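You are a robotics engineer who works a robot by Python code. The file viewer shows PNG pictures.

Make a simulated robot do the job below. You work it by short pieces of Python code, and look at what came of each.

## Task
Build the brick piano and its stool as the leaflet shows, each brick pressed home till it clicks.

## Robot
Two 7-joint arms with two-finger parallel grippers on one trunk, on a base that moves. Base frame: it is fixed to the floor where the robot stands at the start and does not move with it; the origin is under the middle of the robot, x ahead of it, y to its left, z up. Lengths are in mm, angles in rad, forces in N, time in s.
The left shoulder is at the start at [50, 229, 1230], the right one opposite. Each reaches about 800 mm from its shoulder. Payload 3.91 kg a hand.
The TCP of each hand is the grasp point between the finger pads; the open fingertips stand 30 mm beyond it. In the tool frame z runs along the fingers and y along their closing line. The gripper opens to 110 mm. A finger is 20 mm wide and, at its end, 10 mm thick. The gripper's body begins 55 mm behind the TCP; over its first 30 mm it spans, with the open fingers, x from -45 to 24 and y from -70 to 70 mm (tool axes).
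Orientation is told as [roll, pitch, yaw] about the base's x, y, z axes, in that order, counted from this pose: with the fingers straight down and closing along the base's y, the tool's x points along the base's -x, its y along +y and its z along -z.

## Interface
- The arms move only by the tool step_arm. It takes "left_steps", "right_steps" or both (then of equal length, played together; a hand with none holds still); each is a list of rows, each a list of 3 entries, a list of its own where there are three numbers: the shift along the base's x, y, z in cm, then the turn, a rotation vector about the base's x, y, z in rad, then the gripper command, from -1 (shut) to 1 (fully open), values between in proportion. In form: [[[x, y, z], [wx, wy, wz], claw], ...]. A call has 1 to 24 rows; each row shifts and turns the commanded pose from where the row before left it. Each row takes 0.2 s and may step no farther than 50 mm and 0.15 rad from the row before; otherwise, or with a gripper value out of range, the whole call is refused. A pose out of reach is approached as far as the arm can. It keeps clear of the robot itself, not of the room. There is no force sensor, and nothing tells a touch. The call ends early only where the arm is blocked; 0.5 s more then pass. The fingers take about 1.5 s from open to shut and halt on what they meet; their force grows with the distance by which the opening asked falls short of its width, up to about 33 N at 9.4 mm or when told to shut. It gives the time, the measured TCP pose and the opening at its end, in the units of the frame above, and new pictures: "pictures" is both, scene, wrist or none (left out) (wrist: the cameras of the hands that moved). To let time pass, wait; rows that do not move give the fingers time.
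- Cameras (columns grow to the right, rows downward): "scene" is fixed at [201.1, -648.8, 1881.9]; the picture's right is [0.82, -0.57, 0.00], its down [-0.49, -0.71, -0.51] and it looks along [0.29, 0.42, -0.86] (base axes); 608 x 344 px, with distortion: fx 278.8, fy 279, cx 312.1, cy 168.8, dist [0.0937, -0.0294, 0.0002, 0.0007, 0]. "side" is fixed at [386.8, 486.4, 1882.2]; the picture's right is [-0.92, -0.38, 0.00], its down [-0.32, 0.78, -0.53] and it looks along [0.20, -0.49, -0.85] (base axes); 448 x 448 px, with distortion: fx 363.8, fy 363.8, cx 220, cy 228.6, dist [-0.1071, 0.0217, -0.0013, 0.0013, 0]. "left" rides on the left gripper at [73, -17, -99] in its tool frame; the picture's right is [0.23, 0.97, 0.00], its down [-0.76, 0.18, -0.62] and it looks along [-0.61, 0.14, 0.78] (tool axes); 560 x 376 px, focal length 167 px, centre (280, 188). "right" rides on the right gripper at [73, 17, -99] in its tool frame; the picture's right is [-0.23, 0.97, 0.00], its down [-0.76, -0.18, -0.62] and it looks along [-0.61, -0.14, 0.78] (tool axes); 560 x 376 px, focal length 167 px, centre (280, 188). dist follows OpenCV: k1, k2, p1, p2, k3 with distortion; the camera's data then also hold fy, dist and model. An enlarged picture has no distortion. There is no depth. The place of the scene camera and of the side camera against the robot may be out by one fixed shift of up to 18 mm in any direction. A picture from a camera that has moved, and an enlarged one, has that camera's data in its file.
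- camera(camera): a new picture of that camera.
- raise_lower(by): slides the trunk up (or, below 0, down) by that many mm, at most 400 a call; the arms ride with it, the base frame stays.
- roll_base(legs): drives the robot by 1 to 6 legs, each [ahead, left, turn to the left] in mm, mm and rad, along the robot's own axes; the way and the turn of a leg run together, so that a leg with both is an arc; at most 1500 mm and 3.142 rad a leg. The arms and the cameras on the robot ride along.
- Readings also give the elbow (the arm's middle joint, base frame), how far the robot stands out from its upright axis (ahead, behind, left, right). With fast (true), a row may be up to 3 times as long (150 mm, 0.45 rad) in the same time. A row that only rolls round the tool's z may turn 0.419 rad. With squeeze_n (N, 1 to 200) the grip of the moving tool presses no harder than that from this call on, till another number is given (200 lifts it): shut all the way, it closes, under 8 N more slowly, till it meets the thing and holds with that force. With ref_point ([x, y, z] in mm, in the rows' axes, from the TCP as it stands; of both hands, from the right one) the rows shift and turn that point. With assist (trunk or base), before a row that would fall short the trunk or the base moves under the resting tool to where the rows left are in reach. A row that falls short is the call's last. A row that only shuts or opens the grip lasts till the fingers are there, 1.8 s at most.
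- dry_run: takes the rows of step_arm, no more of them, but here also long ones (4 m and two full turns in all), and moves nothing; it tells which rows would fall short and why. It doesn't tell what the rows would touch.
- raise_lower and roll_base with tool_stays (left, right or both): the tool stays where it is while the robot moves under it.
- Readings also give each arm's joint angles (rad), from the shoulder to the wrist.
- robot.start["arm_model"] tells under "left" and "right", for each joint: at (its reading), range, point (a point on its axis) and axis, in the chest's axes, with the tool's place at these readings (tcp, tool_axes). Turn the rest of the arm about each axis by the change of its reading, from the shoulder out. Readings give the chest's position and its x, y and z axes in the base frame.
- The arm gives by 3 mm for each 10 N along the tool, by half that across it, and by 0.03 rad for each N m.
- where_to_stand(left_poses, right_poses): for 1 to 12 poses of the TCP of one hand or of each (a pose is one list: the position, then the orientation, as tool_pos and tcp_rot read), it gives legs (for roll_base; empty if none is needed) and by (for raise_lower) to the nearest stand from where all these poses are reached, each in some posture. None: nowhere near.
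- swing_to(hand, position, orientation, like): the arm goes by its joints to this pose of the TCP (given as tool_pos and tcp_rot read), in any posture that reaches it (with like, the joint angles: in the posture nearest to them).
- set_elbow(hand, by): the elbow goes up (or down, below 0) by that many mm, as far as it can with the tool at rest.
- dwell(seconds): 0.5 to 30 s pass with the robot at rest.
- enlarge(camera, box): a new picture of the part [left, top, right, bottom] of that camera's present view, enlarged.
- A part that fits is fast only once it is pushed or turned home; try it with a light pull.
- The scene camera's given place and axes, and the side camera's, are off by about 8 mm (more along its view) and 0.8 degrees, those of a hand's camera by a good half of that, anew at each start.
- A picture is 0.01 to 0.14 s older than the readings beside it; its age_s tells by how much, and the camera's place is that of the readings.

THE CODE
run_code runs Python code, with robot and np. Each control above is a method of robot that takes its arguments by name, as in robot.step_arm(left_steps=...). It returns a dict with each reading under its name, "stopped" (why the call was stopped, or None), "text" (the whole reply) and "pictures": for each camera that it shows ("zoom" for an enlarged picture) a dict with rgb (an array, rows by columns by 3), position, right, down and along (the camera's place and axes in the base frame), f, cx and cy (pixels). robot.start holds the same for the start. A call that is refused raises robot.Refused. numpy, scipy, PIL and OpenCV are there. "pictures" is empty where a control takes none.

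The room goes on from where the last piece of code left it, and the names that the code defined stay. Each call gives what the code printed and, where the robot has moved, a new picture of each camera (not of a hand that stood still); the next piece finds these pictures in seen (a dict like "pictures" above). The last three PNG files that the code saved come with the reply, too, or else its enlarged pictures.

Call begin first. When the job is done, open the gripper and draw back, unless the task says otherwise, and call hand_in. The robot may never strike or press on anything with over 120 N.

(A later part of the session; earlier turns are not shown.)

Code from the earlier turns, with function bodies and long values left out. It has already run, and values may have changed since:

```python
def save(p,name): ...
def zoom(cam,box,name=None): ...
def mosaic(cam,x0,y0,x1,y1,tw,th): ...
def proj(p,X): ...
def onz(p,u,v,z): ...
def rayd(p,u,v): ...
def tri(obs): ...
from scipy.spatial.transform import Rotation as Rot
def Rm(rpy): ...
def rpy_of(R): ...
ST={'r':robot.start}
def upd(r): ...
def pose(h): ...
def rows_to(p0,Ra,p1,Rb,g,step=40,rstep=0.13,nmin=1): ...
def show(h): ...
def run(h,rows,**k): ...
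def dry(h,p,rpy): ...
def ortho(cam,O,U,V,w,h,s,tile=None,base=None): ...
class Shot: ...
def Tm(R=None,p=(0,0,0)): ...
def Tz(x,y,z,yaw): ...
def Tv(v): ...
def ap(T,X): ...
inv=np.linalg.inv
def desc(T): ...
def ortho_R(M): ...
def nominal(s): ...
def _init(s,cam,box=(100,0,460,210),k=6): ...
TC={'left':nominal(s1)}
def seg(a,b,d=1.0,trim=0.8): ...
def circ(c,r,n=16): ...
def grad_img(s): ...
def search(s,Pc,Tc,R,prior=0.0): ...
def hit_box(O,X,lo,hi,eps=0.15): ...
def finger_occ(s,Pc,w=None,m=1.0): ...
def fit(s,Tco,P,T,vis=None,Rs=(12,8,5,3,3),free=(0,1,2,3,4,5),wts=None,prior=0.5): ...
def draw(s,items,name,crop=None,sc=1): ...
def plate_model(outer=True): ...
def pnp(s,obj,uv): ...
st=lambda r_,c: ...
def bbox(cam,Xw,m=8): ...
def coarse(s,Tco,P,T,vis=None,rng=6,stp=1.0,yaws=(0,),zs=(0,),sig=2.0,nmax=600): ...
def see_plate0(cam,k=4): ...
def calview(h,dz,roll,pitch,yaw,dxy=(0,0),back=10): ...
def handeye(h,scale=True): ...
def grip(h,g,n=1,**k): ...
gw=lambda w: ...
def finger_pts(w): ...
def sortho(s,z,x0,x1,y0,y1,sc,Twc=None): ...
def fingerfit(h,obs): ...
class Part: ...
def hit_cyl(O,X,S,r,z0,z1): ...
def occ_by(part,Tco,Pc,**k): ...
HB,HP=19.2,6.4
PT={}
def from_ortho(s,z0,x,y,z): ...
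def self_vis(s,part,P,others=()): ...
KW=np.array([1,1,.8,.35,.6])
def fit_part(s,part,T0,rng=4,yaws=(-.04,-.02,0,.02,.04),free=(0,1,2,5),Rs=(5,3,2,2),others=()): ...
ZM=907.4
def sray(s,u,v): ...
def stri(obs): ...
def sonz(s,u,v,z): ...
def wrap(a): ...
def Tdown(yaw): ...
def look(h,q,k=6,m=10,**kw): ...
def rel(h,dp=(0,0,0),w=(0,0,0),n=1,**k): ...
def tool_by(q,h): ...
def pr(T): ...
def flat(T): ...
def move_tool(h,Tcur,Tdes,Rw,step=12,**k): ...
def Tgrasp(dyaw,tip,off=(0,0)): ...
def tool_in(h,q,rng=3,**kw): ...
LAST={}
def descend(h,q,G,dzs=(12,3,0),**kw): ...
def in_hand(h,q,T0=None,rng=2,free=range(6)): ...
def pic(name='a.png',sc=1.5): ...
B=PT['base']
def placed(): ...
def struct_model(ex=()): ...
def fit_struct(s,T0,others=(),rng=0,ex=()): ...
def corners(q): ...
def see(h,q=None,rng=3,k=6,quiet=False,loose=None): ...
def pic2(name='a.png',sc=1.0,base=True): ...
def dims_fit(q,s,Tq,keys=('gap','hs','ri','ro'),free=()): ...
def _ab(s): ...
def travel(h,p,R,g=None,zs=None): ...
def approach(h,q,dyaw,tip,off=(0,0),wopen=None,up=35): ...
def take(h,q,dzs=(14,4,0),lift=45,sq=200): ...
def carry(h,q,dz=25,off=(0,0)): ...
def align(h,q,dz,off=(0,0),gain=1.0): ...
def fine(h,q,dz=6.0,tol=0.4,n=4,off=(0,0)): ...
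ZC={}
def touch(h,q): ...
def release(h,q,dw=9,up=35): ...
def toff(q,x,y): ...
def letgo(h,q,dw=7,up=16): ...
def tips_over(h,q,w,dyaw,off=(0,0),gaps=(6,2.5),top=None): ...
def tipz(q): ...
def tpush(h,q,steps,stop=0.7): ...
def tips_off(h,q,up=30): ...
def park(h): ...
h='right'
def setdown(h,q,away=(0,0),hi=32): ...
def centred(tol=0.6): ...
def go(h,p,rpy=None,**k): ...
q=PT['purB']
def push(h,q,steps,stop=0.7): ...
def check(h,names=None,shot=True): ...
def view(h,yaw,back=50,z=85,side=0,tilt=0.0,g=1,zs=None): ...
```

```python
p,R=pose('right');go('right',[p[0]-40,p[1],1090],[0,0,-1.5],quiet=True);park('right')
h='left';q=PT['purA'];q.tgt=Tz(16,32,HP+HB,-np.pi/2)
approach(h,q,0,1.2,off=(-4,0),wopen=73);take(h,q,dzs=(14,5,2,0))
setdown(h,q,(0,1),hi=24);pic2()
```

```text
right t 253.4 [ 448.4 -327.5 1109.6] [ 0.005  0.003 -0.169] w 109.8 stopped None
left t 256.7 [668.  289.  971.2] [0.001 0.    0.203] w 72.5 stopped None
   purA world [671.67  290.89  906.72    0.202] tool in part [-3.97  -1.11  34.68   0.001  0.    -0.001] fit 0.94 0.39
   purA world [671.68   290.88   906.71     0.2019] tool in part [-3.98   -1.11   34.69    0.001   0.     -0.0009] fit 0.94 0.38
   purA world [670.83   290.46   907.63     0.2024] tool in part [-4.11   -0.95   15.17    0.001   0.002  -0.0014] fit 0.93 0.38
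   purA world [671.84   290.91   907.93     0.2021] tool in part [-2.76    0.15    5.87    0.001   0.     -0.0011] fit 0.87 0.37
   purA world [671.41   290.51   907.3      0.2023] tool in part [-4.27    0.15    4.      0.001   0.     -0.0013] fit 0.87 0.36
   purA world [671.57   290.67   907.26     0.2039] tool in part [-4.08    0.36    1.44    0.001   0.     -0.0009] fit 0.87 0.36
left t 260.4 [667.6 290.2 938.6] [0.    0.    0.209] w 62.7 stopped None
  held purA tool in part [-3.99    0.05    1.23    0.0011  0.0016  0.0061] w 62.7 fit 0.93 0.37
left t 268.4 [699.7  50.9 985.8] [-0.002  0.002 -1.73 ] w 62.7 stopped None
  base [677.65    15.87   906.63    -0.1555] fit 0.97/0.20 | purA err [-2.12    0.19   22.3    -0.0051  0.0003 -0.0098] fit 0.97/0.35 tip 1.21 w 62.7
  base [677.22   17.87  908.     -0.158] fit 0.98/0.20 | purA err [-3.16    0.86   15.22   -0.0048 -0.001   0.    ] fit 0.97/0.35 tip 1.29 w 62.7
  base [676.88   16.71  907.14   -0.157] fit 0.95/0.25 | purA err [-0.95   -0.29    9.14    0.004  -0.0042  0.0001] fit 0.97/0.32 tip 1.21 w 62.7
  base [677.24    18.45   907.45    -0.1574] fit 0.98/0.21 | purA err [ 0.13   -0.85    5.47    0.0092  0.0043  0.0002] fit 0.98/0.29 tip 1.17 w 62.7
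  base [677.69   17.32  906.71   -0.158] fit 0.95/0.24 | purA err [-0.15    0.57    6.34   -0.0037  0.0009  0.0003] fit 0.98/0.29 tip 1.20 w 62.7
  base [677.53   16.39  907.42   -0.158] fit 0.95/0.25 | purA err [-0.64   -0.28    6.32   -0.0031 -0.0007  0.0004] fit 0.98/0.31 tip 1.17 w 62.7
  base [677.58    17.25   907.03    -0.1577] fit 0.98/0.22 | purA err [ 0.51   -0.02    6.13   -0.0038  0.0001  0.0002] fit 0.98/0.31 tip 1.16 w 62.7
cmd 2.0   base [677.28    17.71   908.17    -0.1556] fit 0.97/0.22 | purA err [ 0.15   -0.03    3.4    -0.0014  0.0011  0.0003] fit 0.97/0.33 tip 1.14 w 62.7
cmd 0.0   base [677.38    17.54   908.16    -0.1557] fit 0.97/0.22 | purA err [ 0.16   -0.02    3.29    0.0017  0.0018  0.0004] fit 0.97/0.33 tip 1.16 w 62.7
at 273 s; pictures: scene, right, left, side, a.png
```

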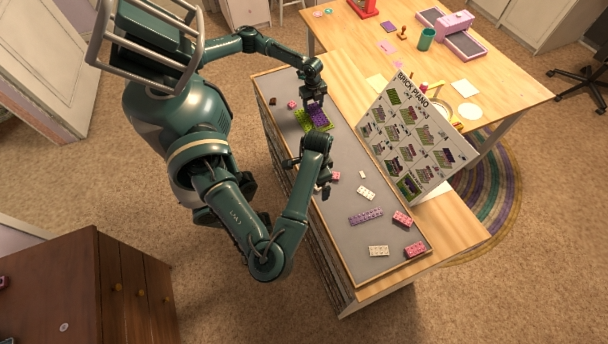

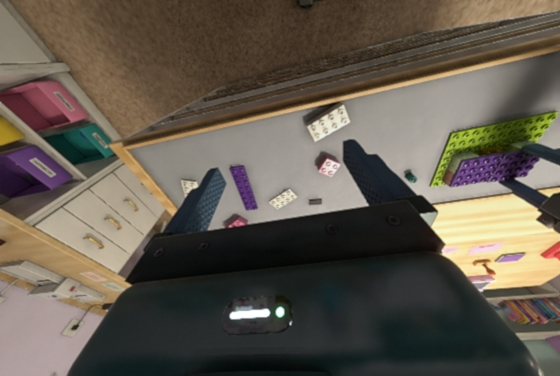

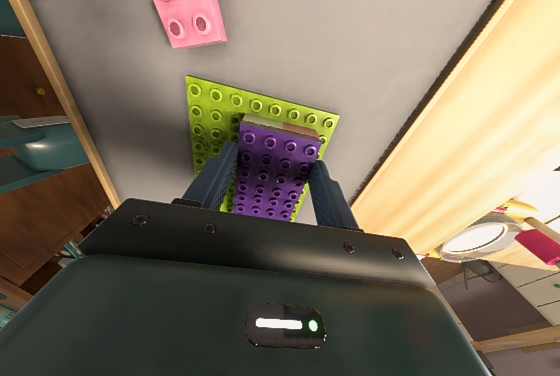

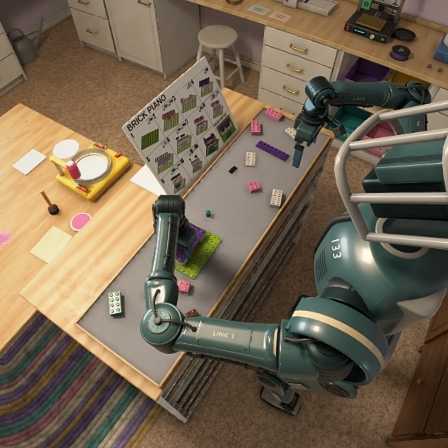

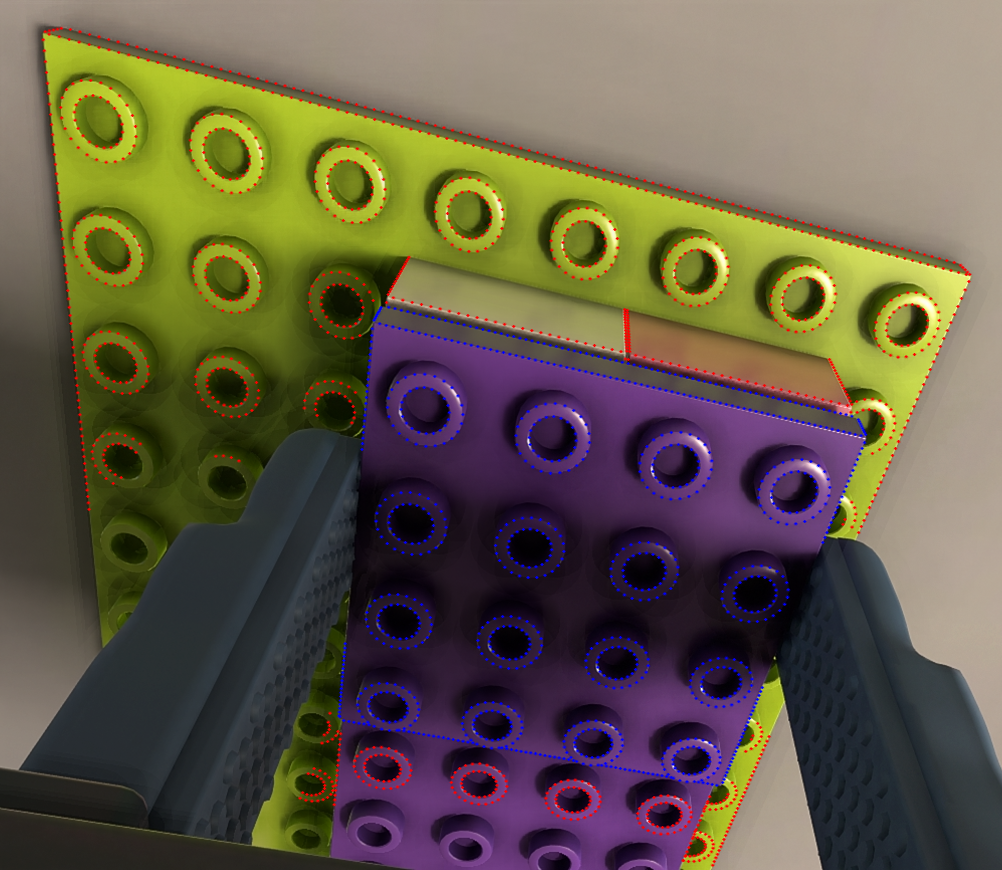

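```python
def seeq(h,q,z=None,quiet=False):
    """loose part on its studs: only height and tilt are free"""
    E0=LAST['E'] if z is None else Tm(p=(0,0,z))
    d=desc(E0);E0=Tv([0,0,d[2],d[3],d[4],0])
    p,R=pose(h);X=[ap(B.T@u.tgt,corners(u)) for u in placed()+[q]]
    s=Shot(h,bbox(h,np.vstack(X),4),6);Twc=s.Twt@TC[h];T0=inv(Twc)@B.T
    Tb,ib=fit_struct(s,T0,[(q,T0@q.tgt@E0)],3,ex=(q,))
    B.T=Tz(*(Twc@Tb)[:2,3],ZM,desc(Twc@Tb)[5]);Tbt=inv(Tb)@inv(TC[h])
    oth=[(u,Tb@u.tgt) for u in placed() if u is not q and u is not B and u.tgt[2,3]+u.h>q.tgt[2,3]+.1]
    P,T,K=q.edges();best=None
    for z0 in (0,1.1,2.2,3.3):
        Tq=Tb@q.tgt@Tm(p=(0,0,z0));vis=self_vis(s,q,P,oth)(Tq)&(K!=3)
        T1,iq=fit(s,Tq,P[vis],T[vis],None,Rs=(5,3,2),free=(2,3,4),wts=KW[K[vis]])
        sc=(iq['w']**2*(abs(iq['res'])<1)).sum()
        if best is None or sc>best[0]: iq['Pv']=P[vis];best=(sc,T1,iq)
    _,Tq,iq=best;E=inv(q.tgt)@inv(Tb)@Tq
    c=ap(q.tgt@E,corners(q)[::2]);o=np.lexsort((-c[:,1].round(),-c[:,0].round()));H=c[o,2]-q.tgt[2,3]
    LAST.update(s=s,Tb=Tb,ib=ib,Tbt=Tbt,Tq=Tq,iq=iq,E=E,H=H)
    print('  base',desc(Twc@Tb)[[0,1,5]],'%.2f | %s heights BL BR FL FR'%(ib['inl'],q.name),H.round(2),'fit %.2f n %d'%(iq['inl'],iq['N']),end=' ')
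def tpush(h,q,steps,stop=0.9):
    for dz in steps:
        r=rel(h,(0,0,-dz),n=int(np.ceil(abs(dz)/3)));ZC[h]-=dz
        seeq(h,q);print('cmd',round(ZC[h],1),r['stopped'] or '','tips',tipz(q),pr(LAST['Tbt'])[:2],ST['r'][h+'_gripper_width'])
        if tipz(q)<stop or r['stopped']: break
        if 'short' in r['text']: print(r['text']);break
def tips_over(h,q,w,dyaw,off=(0,0),gaps=(6,2.5),top=None):
    grip(h,gw(w) if w>0 else -1,2)
    top=(q.h+(0 if q.kind=='tile' else 4.5)) if top is None else top;q.top=top
    seeq(h,q);print()
    for gp in gaps:
        assert LAST['ib']['inl']>0.8
        Td=Tm(Rm([0,0,dyaw]),q.tgt[:3,3]+[off[0],off[1],max(LAST['E'][2,3],0)+top+30+gp])
        move_tool(h,LAST['Tbt'],Td,B.T[:3,:3]);seeq(h,q);print('tips',tipz(q),pr(LAST['Tbt']))
    ZC[h]=tipz(q)
def tips_off(h,q,up=30,w=60):
    rel(h,(0,0,-ZC[h]+6),n=4);rel(h,(0,0,up-6),n=3);grip(h,gw(w));q.placed=True;seeq(h,q);print()
push(h,q,[4]);letgo(h,q,dw=9,up=20)
tips_over(h,q,20,-np.pi/2,off=(6,5))
tpush(h,q,[6,5,5,4,2,2,2]);pic2()
```

```text
cmd -4.0   base [677.31    17.55   908.19    -0.1558] fit 0.97/0.21 | purA err [ 0.16   -0.01    3.07    0.0045  0.0015  0.0006] fit 0.96/0.32 tip 1.16 w 62.7
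left t 275.9 [699.4  49.2 985.9] [ 0.004  0.002 -1.722] w 73.0 stopped None
  base [677.59   17.09  907.28   -0.157] fit 0.98/0.23 | purA err [ 0.13   -0.03    3.02    0.0035  0.0026  0.0002] fit 0.96/0.36
  base [677.67    17.01    -0.1567] 0.98 | purA heights BL BR FL FR [3.52 3.16 3.14 2.78] fit 0.94 n 596 
  base [676.9     17.31    -0.1562] 0.98 | purA heights BL BR FL FR [3.64 3.27 3.14 2.77] fit 0.94 n 515 tips 9.13 [21.29   37.58   75.63    0.0017  0.0015 -1.5658]
  base [677.77    17.29    -0.1564] 0.98 | purA heights BL BR FL FR [3.68 3.31 3.14 2.77] fit 0.94 n 505 tips 5.68 [21.35   37.72   72.18    0.002   0.0017 -1.5746]
  base [677.3     16.85    -0.1568] 0.98 | purA heights BL BR FL FR [3.61 3.28 3.14 2.82] fit 0.94 n 493 cmd -0.3  tips 3.56 [22.22 37.45] 20.4
  base [677.13    16.92    -0.1567] 0.98 | purA heights BL BR FL FR [3.62 3.31 2.96 2.65] fit 0.94 n 501 cmd -5.3  tips 3.47 [22.19 37.45] 20.4
  base [677.22    16.85    -0.1569] 0.98 | purA heights BL BR FL FR [3.4  3.03 2.8  2.43] fit 0.94 n 504 cmd -10.3  tips 3.25 [22.17 37.37] 20.4
  base [676.76    18.23    -0.1578] 0.98 | purA heights BL BR FL FR [2.96 2.76 2.22 2.02] fit 0.94 n 499 cmd -14.3  tips 2.76 [22.09 37.44] 20.4
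  base [677.07    17.5     -0.1579] 0.96 | purA heights BL BR FL FR [ 0.45  0.1  -0.01 -0.35] fit 0.95 n 501 cmd -16.3  tips 0.38 [22.38 37.45] 20.8
at 281 s; pictures: scene, left, side, a.png
```

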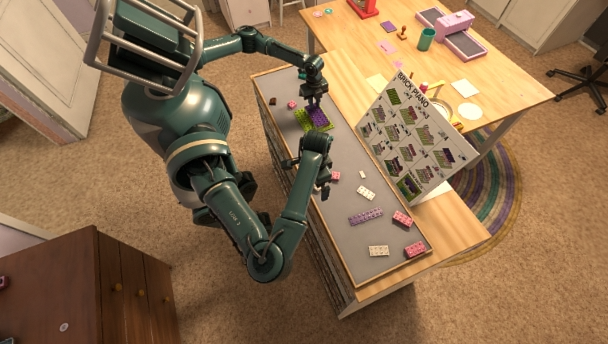

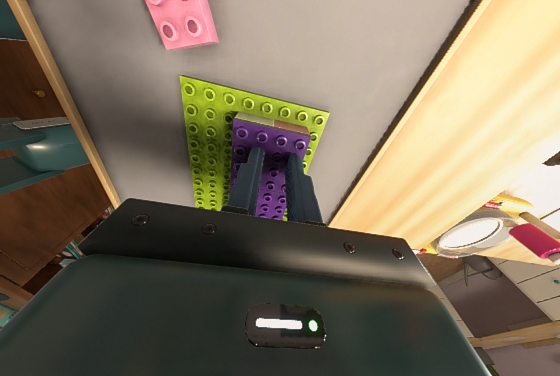

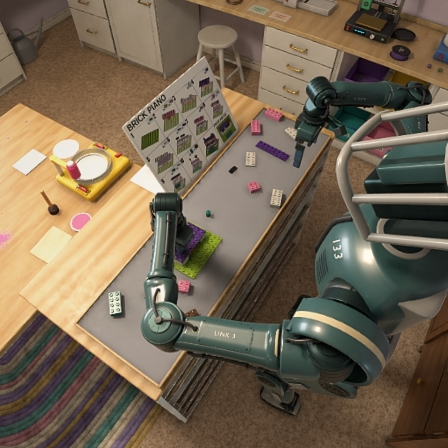

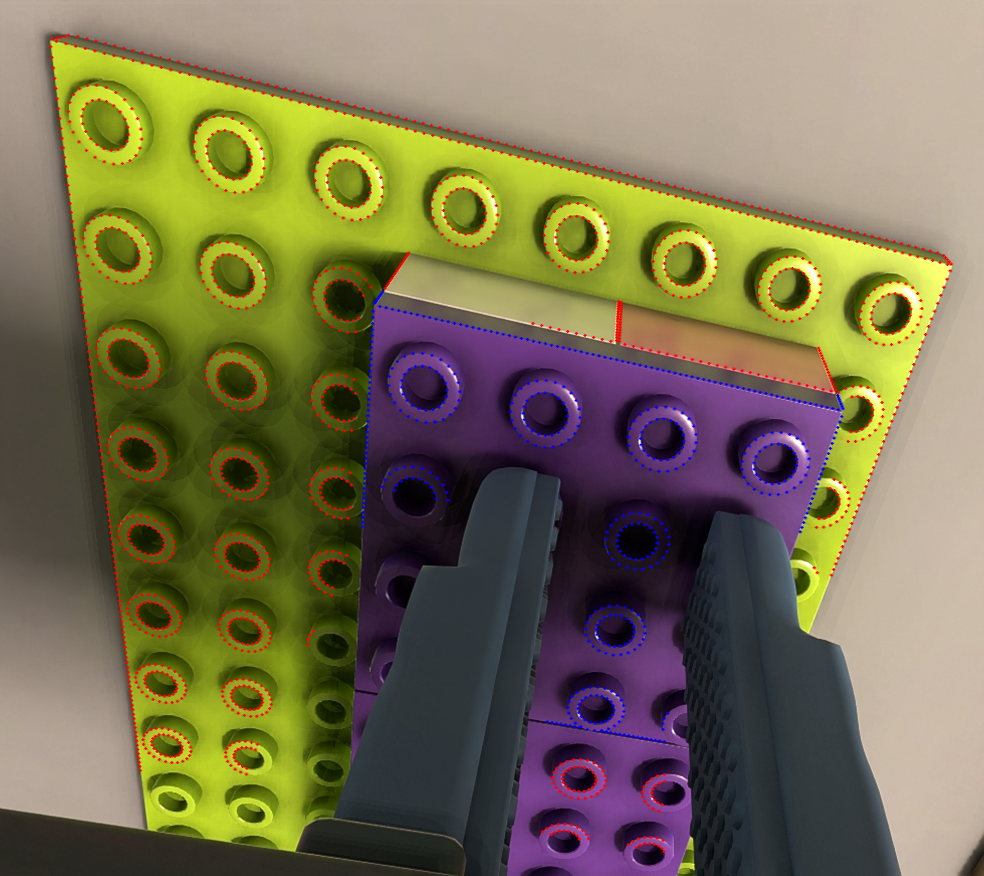

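```python
tpush(h,q,[4]);tips_off(h,q)
view(h,0,back=50,z=75,zs=1010);check(h);save(LAST['s'].img,'a.png')
view(h,-2.6,back=35,z=75,zs=1010);check(h);save(LAST['s'].img,'b.png')
```

```text
base [677.08    17.38    -0.1577] 0.98 | purA heights BL BR FL FR [ 0.44  0.09  0.03 -0.32] fit 0.95 n 499 cmd -20.3  tips 0.34 [22.38 37.43] 20.8
  base [676.11    15.33    -0.1582] 0.98 | purA heights BL BR FL FR [ 0.35 -0.    0.09 -0.26] fit 0.97 n 957 
left t 289.2 [ 641.    21.6 1011.2] [-0.004 -0.003 -0.165] w 109.7 stopped None
  base [675.96    16.2    906.87    -0.1592] fit 0.95/0.26
   orange  heights BL BR FL FR [1.89 1.63 0.86 0.6 ] fit 0.93/0.31 n 83
   purA    heights BL BR FL FR [ 0.1   0.11 -0.05 -0.03] fit 0.94/0.32 n 997
   purB    heights BL BR FL FR [-0.13 -0.03  0.01  0.12] fit 0.94/0.35 n 1007
left t 294.8 [ 725.3   26.1 1012.9] [ 0.002  0.002 -2.759] w 109.7 stopped None
  base [676.73    16.37   907.36    -0.1562] fit 0.94/0.27
   purA    heights BL BR FL FR [ 0.17 -0.01 -0.11 -0.29] fit 0.93/0.16 n 988
   purB    heights BL BR FL FR [ 0.01  0.03 -0.06 -0.03] fit 0.93/0.26 n 915
at 295 s; pictures: scene, left, side, a.png, b.png
```

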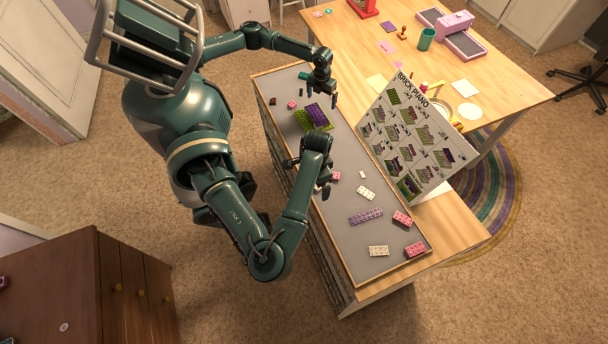

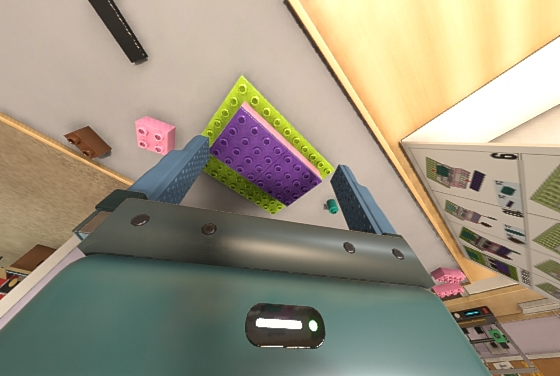

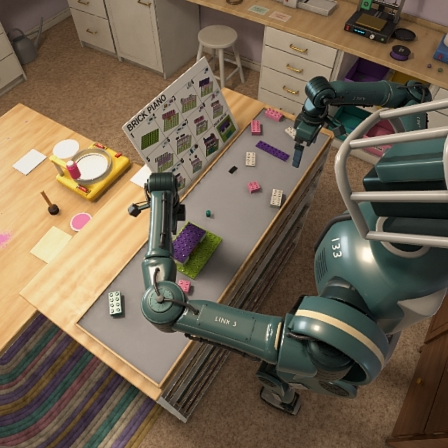

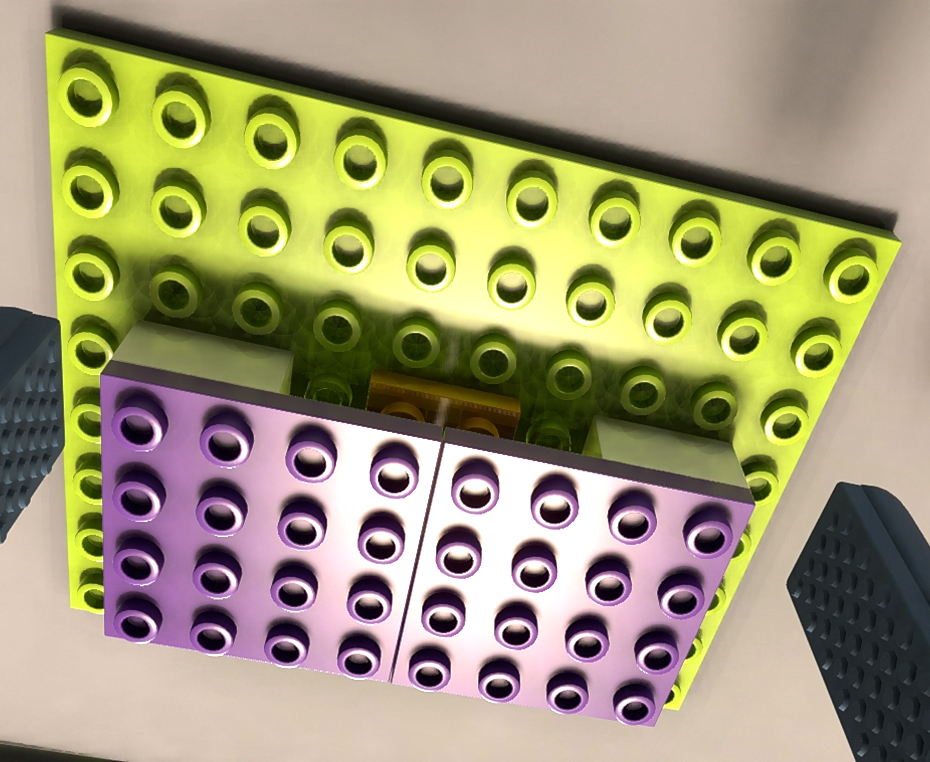

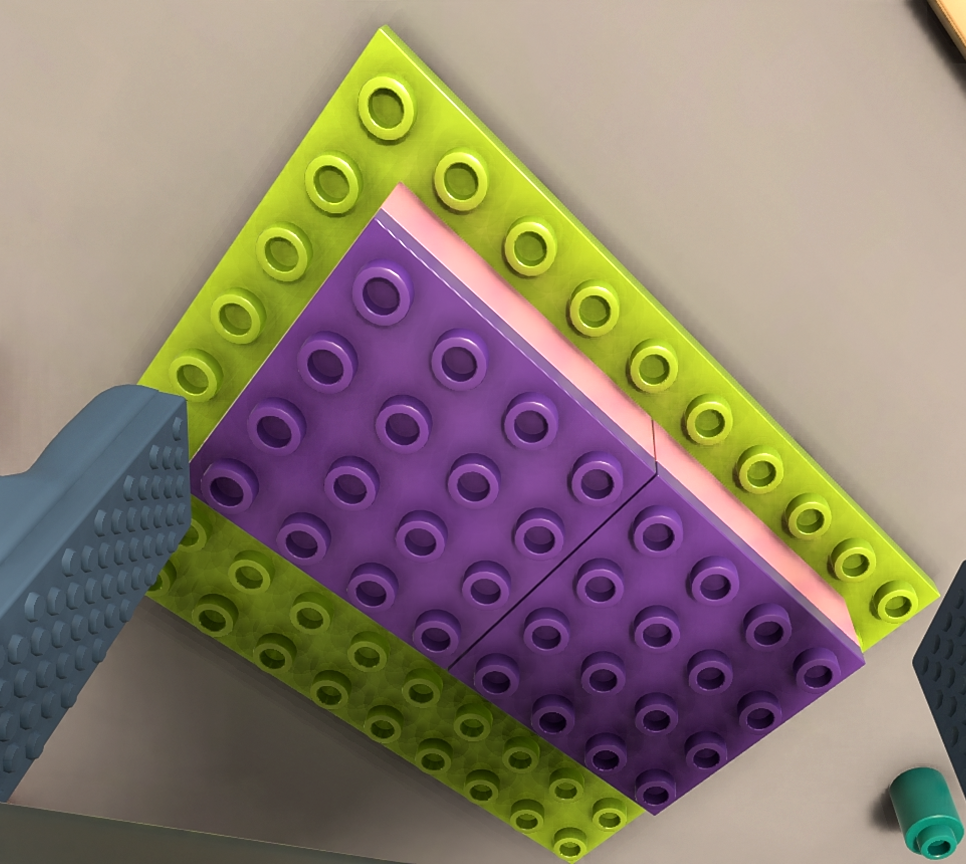

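```python
p,R=pose('left');go('left',[p[0]-40,p[1]+40,1090],[0,0,-1.5],quiet=True);park('left')
h='right';q=PT['wplA'];q.tgt=Tz(0,-32,2*HP+HB,0)
approach(h,q,-np.pi/2,2.0,wopen=41);take(h,q,dzs=(14,5,2,0));pic('b.png')
setdown(h,q,(0,0),hi=24);pic2()
```

```text
left t 301.6 [ 560.2  330.9 1109.8] [-0.004 -0.004 -0.168] w 109.7 stopped None
right t 305.1 [ 632.3 -399.5  975. ] [ 0.003  0.001 -1.269] w 40.8 stopped None
   wplA world [ 632.26   -396.28    906.76      0.3081] tool in part [-0.97   -3.17   38.14    0.003   0.001  -1.5771] fit 0.97 0.3
   wplA world [ 632.27   -396.28    906.75      0.3081] tool in part [-0.98   -3.17   38.15    0.003   0.001  -1.5771] fit 0.97 0.3
   wplA world [ 632.39   -395.7     907.19      0.3078] tool in part [-0.27    1.45   16.61   -0.002  -0.002  -1.5698] fit 0.96 0.34
   wplA world [ 633.42   -396.02    906.52      0.3096] tool in part [-0.19   -1.18    5.98   -0.004  -0.004  -1.5716] fit 0.96 0.35
   wplA world [ 632.47   -396.25    905.67      0.3084] tool in part [ 0.01    0.26    4.13    0.003   0.003  -1.5714] fit 0.95 0.37
   wplA world [ 631.74   -395.04    907.75      0.3085] tool in part [-0.03    0.37    2.35    0.003   0.003  -1.5715] fit 0.96 0.35
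right t 308.8 [ 631.6 -394.5  940. ] [ 0.     0.001 -1.263] w 30.8 stopped None
  held wplA tool in part [ 0.11    0.64    2.11   -0.0043 -0.004  -1.5704] w 30.8 fit 0.96 0.3
right t 315.3 [673.5 -13.2 994.5] [-0.004  0.003 -1.721] w 30.8 stopped None
  base [676.55    16.31   906.64    -0.1587] fit 0.97/0.31 | wplA err [ 1.68    2.21   23.91    0.005  -0.0004  0.0093] fit 0.96/0.30 tip 2.04 w 30.8
  base [675.53    17.01   906.94    -0.1579] fit 0.96/0.32 | wplA err [ 0.06   -0.58   14.63   -0.0029  0.0038  0.0005] fit 0.95/0.32 tip 2.03 w 30.8
  base [676.23    16.26   907.07    -0.1579] fit 0.95/0.32 | wplA err [ 0.34   -0.66    9.83   -0.0027  0.0034  0.0003] fit 0.96/0.35 tip 2.00 w 30.8
  base [676.14    18.39   907.03    -0.1581] fit 0.95/0.32 | wplA err [ 0.65    0.46    5.71    0.002  -0.0076  0.0005] fit 0.95/0.34 tip 2.01 w 30.8
  base [676.14    18.42   907.07    -0.1599] fit 0.95/0.33 | wplA err [ 0.81    0.34    5.7     0.0052 -0.0004 -0.0006] fit 0.94/0.34 tip 2.01 w 30.8
  base [676.23    18.18   906.08    -0.1581] fit 0.95/0.32 | wplA err [-0.69   -0.07    5.58   -0.0024  0.0038 -0.0006] fit 0.96/0.32 tip 2.03 w 30.8
  base [676.83    16.63   906.92    -0.1581] fit 0.95/0.33 | wplA err [ 0.7     0.25    6.6    -0.0025  0.0046 -0.0006] fit 0.96/0.35 tip 1.99 w 30.8
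cmd 2.0   base [677.97    17.36   907.23    -0.1603] fit 0.95/0.33 | wplA err [ 0.09    0.13    3.67   -0.0016  0.0034  0.0006] fit 0.95/0.36 tip 2.00 w 30.8
cmd 0.0   base [677.96    17.35   907.21    -0.1604] fit 0.95/0.32 | wplA err [ 0.09    0.13    3.59   -0.0018  0.0023  0.0006] fit 0.96/0.36 tip 2.01 w 30.8
at 320 s; pictures: scene, right, left, side, b.png, a.png
```

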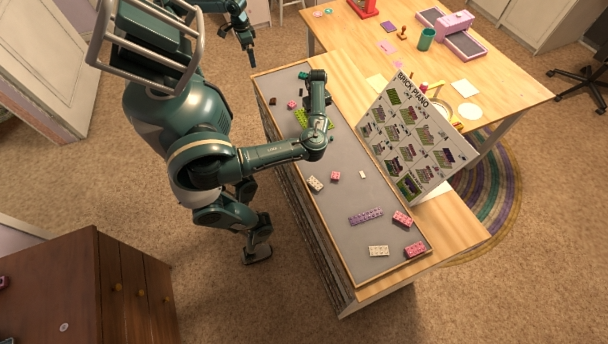

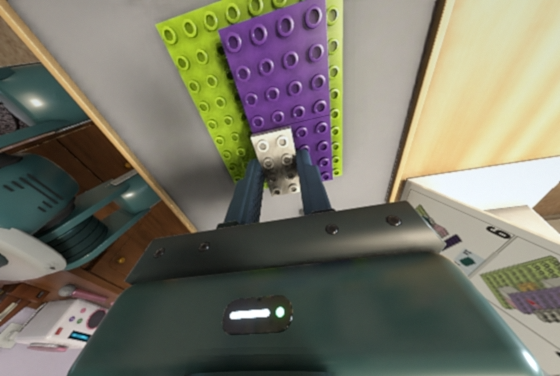

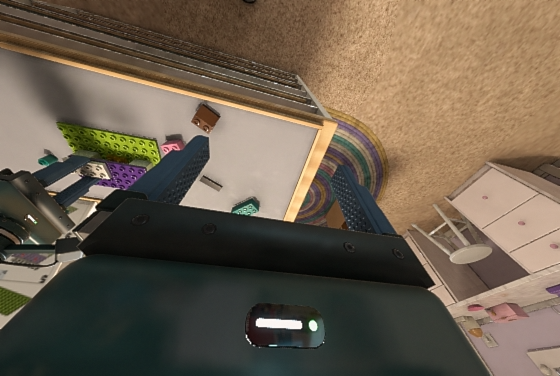

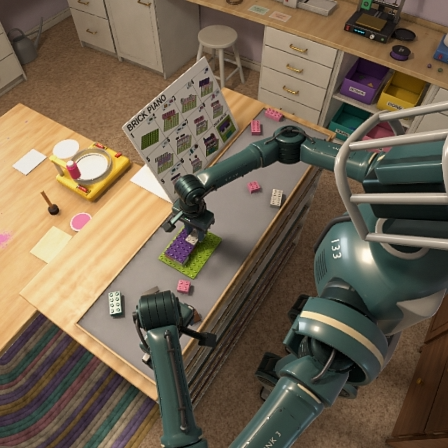

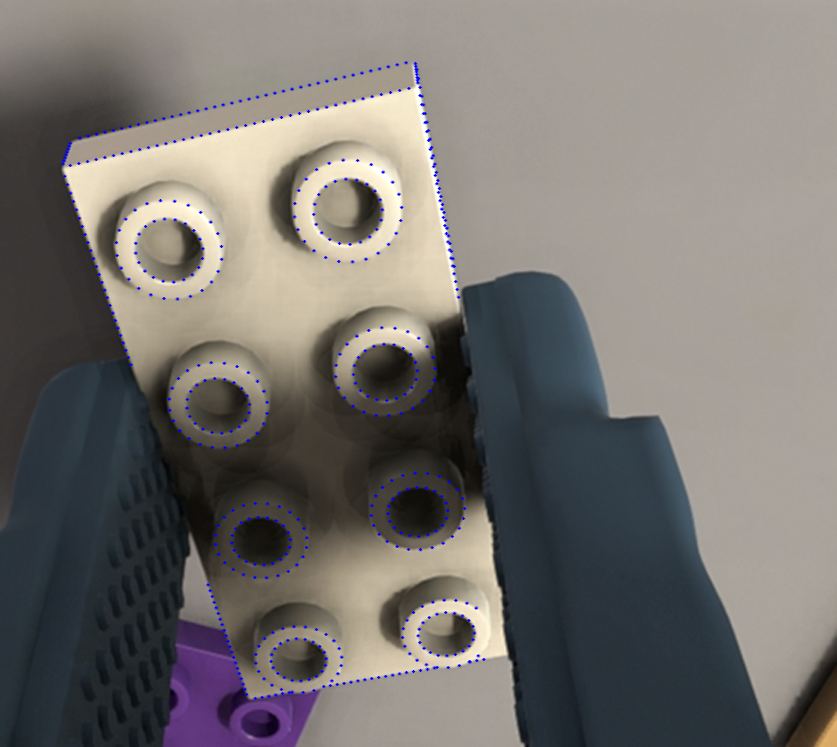

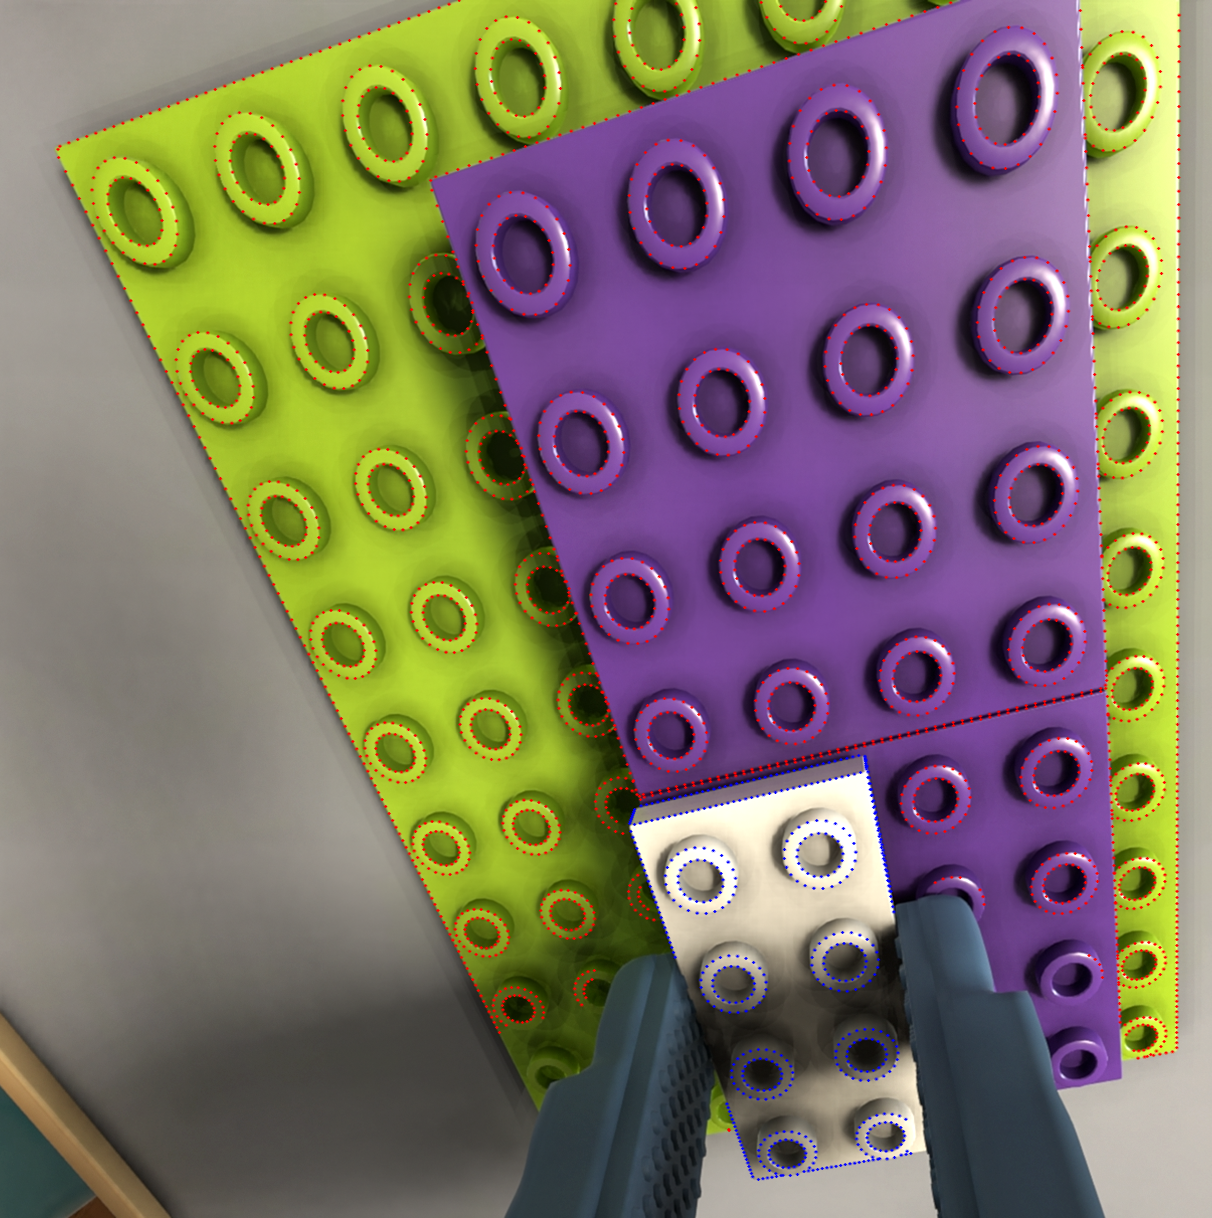

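```python
assert centred()
push(h,q,[3]);letgo(h,q,dw=8,up=18)
tips_over(h,q,8,-np.pi/2)
tpush(h,q,[6,5,4,2,2,2,2],stop=1.2)
if tipz(q)<1.2:
    tpush(h,q,[3]);tips_off(h,q)
pic2(base=False)
```

```text
cmd -3.0   base [677.89    17.42   907.13    -0.1582] fit 0.94/0.32 | wplA err [ 0.09    0.14    3.46   -0.001  -0.0027  0.0005] fit 0.95/0.36 tip 2.00 w 30.8
right t 323.0 [671.8 -14.3 992.2] [ 0.001 -0.004 -1.736] w 39.6 stopped None
  base [677.77    15.85   906.98    -0.1585] fit 0.96/0.32 | wplA err [ 0.14    0.35    3.84    0.0042 -0.0017  0.0002] fit 0.91/0.35
  base [677.76    15.8     -0.1586] 0.96 | wplA heights BL BR FL FR [3.2  4.15 3.44 4.39] fit 0.92 n 267 
  base [678.6     16.42    -0.1608] 0.96 | wplA heights BL BR FL FR [3.17 4.08 3.43 4.34] fit 0.93 n 254 tips 8.81 [ -0.37   -32.05    81.71    -0.      -0.0008  -1.5682]
  base [679.7     16.7     -0.1603] 0.95 | wplA heights BL BR FL FR [3.17 4.06 3.45 4.34] fit 0.93 n 245 tips 6.02 [ -0.59   -32.27    78.92     0.0013   0.002   -1.5687]
  base [678.06    16.3     -0.1605] 0.96 | wplA heights BL BR FL FR [3.21 3.96 3.41 4.16] fit 0.95 n 237 cmd 0.0  tips 4.18 [ -0.6  -32.18] 7.6
  base [678.13    16.32    -0.1609] 0.96 | wplA heights BL BR FL FR [2.97 3.56 3.3  3.9 ] fit 0.95 n 222 cmd -5.0  tips 3.87 [ -0.57 -32.22] 7.6
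  base [679.22    16.35    -0.1607] 0.96 | wplA heights BL BR FL FR [2.63 3.22 2.91 3.5 ] fit 0.94 n 229 cmd -9.0  tips 3.49 [ -0.6  -32.22] 7.6
  base [677.7     14.97    -0.1609] 0.95 | wplA heights BL BR FL FR [-0.19  0.68  0.13  1.  ] fit 0.94 n 218 cmd -11.0  tips 0.87 [ -0.58 -32.17] 7.6
  base [677.79    14.81    -0.1599] 0.95 | wplA heights BL BR FL FR [-0.18  0.59  0.06  0.83] fit 0.96 n 222 cmd -14.0  tips 0.81 [ -0.65 -32.17] 7.6
  base [679.62    15.83    -0.1565] 0.97 | wplA heights BL BR FL FR [-0.32 -0.02 -0.08  0.22] fit 0.97 n 582
at 331 s; pictures: scene, right, side, a.png
```

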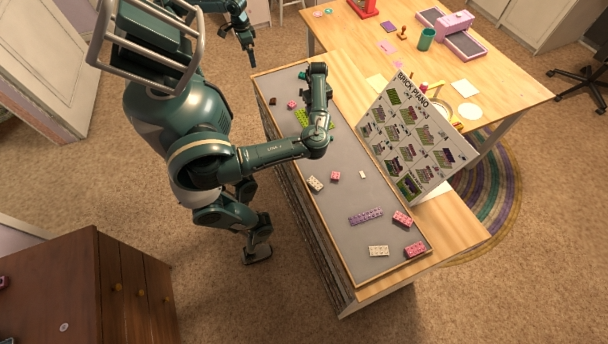

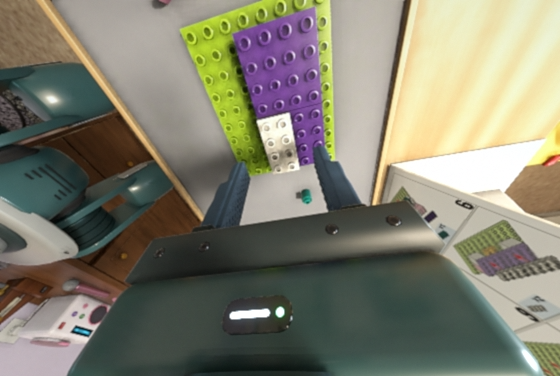

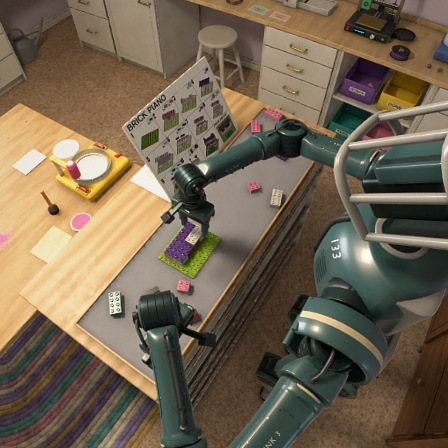

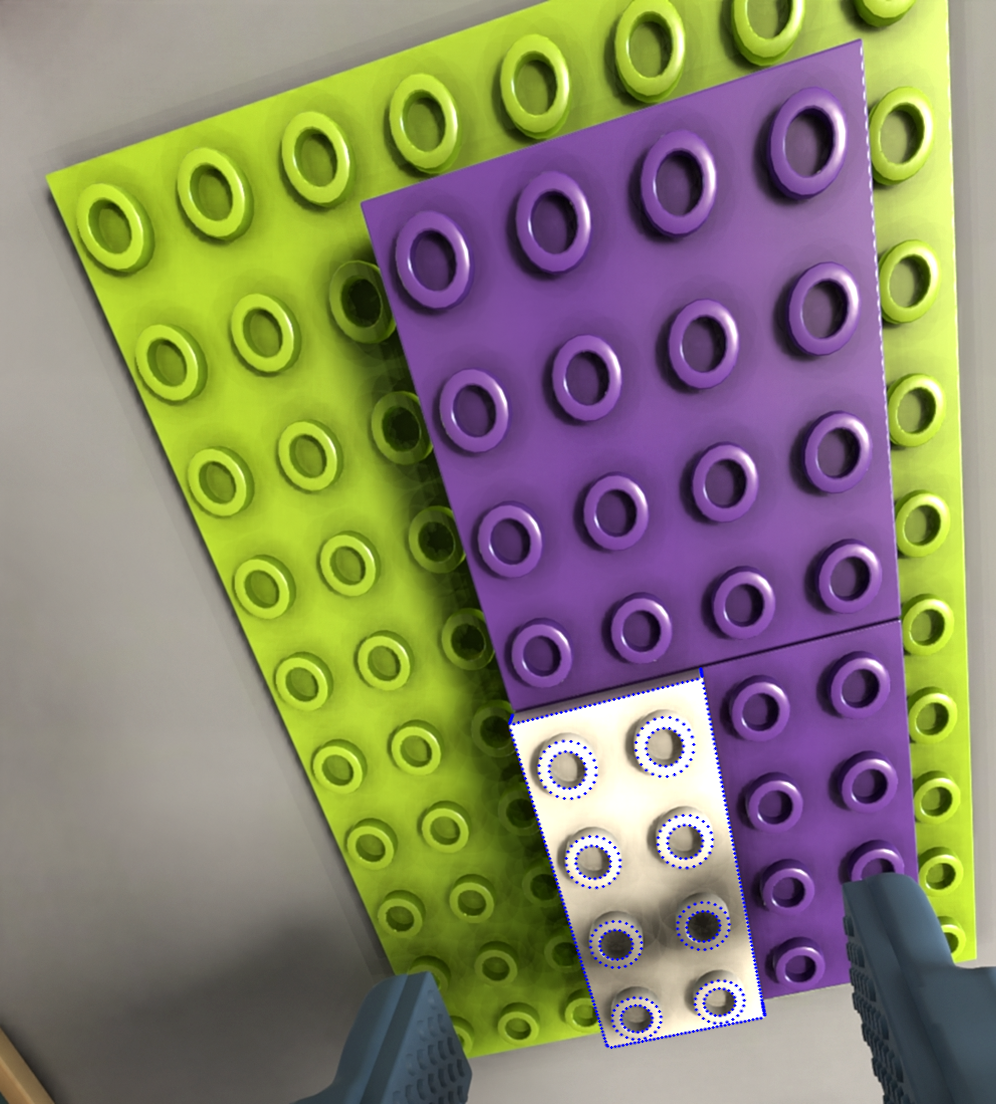

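```python
q=PT['wplB'];q.tgt=Tz(0,32,2*HP+HB,0)
approach(h,q,-np.pi/2,2.0,wopen=41);take(h,q,dzs=(14,5,2,0))
setdown(h,q,(0,1),hi=24);pic2()
```

```text
right t 336.6 [ 527.  -583.5  975.4] [-0.003 -0.003 -0.564] w 40.8 stopped None
   wplB world [ 526.83   -586.03    906.82      1.0119] tool in part [ 2.02    1.54   38.68   -0.003  -0.003  -1.5759] fit 0.96 0.36
   wplB world [ 526.82   -586.02    906.84      1.0122] tool in part [ 2.02    1.52   38.66   -0.003  -0.003  -1.5762] fit 0.97 0.35
   wplB world [ 527.48   -585.09    907.51      1.0105] tool in part [-0.07   -0.66   15.49   -0.002   0.005  -1.5755] fit 0.97 0.34
   wplB world [ 527.05   -585.01    906.86      1.0103] tool in part [-0.17   -0.28    6.24    0.008   0.005  -1.5663] fit 0.97 0.29
   wplB world [ 527.33   -584.4     906.63      1.0118] tool in part [ 0.33    0.24    4.37   -0.001  -0.004  -1.5668] fit 0.97 0.33
   wplB world [ 528.64   -585.87    907.76      1.0119] tool in part [ 0.15    0.26    1.84   -0.003  -0.003  -1.5759] fit 0.95 0.36
right t 340.2 [ 528.5 -585.6  939.5] [-0.003 -0.003 -0.564] w 30.8 stopped None
  held wplB tool in part [ 0.1     0.38    1.55   -0.0054 -0.0061 -1.574 ] w 30.8 fit 0.95 0.36
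right t 348.2 [683.8  49.2 993.6] [-0.006 -0.002 -1.728] w 30.8 stopped None
  base [679.42    14.92   906.07    -0.1585] fit 0.94/0.27 | wplB err [-1.18    2.59   24.07    0.0025  0.0066  0.0029] fit 0.95/0.38 tip 1.36 w 30.8
  base [678.11    15.91   907.54    -0.1596] fit 0.93/0.31 | wplB err [ 0.96    2.57   13.82   -0.0032 -0.0014  0.0031] fit 0.94/0.38 tip 1.39 w 30.8
  base [679.15   16.2   906.47   -0.159] fit 0.93/0.30 | wplB err [ 0.29    1.35    8.67   -0.0033  0.0008 -0.0058] fit 0.94/0.37 tip 1.34 w 30.8
  base [679.14    16.39   905.62    -0.1561] fit 0.93/0.29 | wplB err [ 0.74   -0.02    6.29   -0.0025  0.0007  0.0016] fit 0.94/0.35 tip 1.37 w 30.8
  base [679.18    16.43   905.65    -0.1578] fit 0.93/0.28 | wplB err [ 0.63    0.02    6.11   -0.003   0.0007  0.0032] fit 0.95/0.35 tip 1.41 w 30.8
  base [678.91    17.21   905.12    -0.1599] fit 0.94/0.28 | wplB err [-0.24   -0.26    6.27    0.0052 -0.0046 -0.0057] fit 0.95/0.35 tip 1.40 w 30.8
  base [679.33    15.26   906.41    -0.1564] fit 0.94/0.28 | wplB err [-0.11    0.8     5.09   -0.0028  0.0027  0.0036] fit 0.95/0.35 tip 1.37 w 30.8
cmd 2.0   base [679.54    15.6    906.09    -0.1581] fit 0.93/0.27 | wplB err [-0.05    0.63    4.07   -0.002  -0.0005  0.0032] fit 0.95/0.35 tip 1.39 w 30.8
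cmd 0.0   base [679.6     16.05   906.      -0.1605] fit 0.93/0.27 | wplB err [ 0.07    0.23    3.99   -0.0012 -0.0024  0.0067] fit 0.95/0.35 tip 1.41 w 30.8
at 353 s; pictures: scene, right, side, a.png
```

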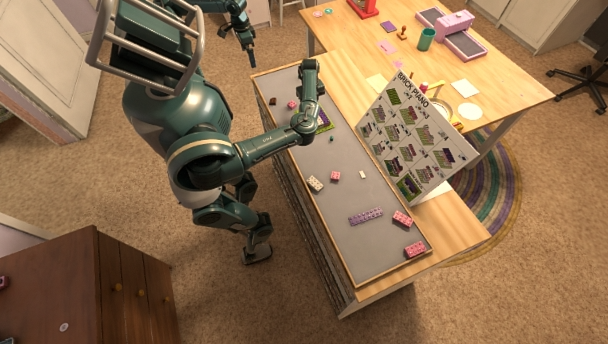

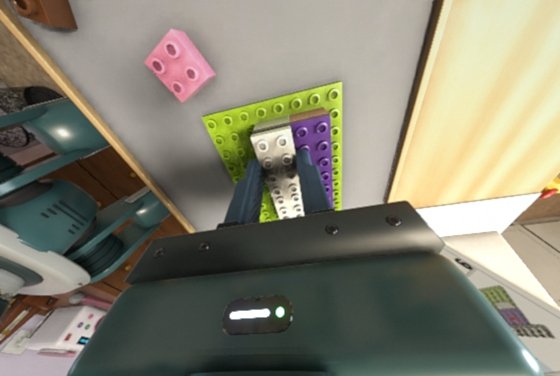

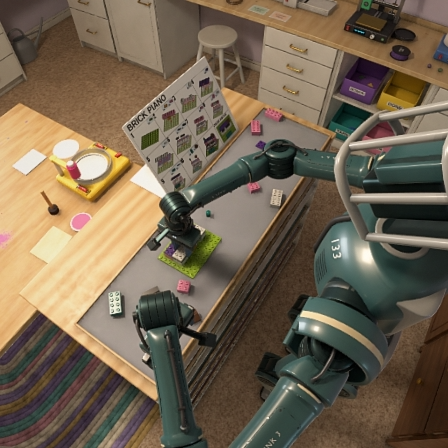

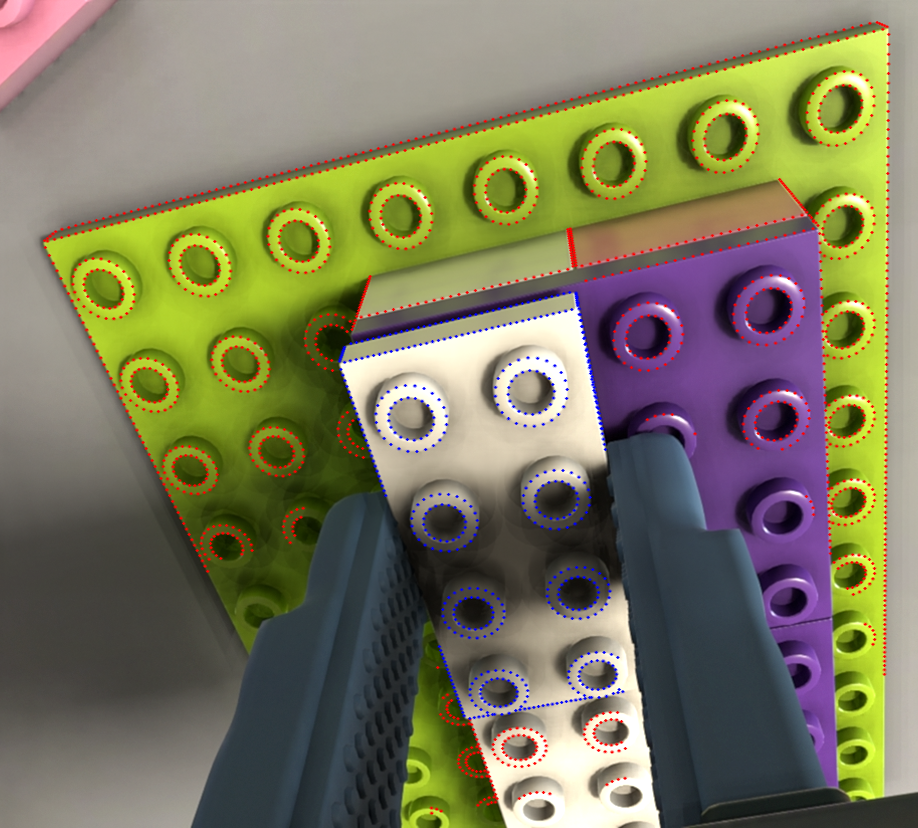

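```python
letgo(h,q,dw=8,up=18);pic2()
```

```text
right t 354.9 [682.5  48.7 991.8] [ 0.001 -0.009 -1.727] w 39.8 stopped None
  base [678.4     16.81   906.33    -0.1613] fit 0.93/0.27 | wplB err [ 0.04    0.23    4.14    0.0087 -0.0026 -0.0001] fit 0.96/0.33
at 355 s; pictures: scene, right, side, a.png
```

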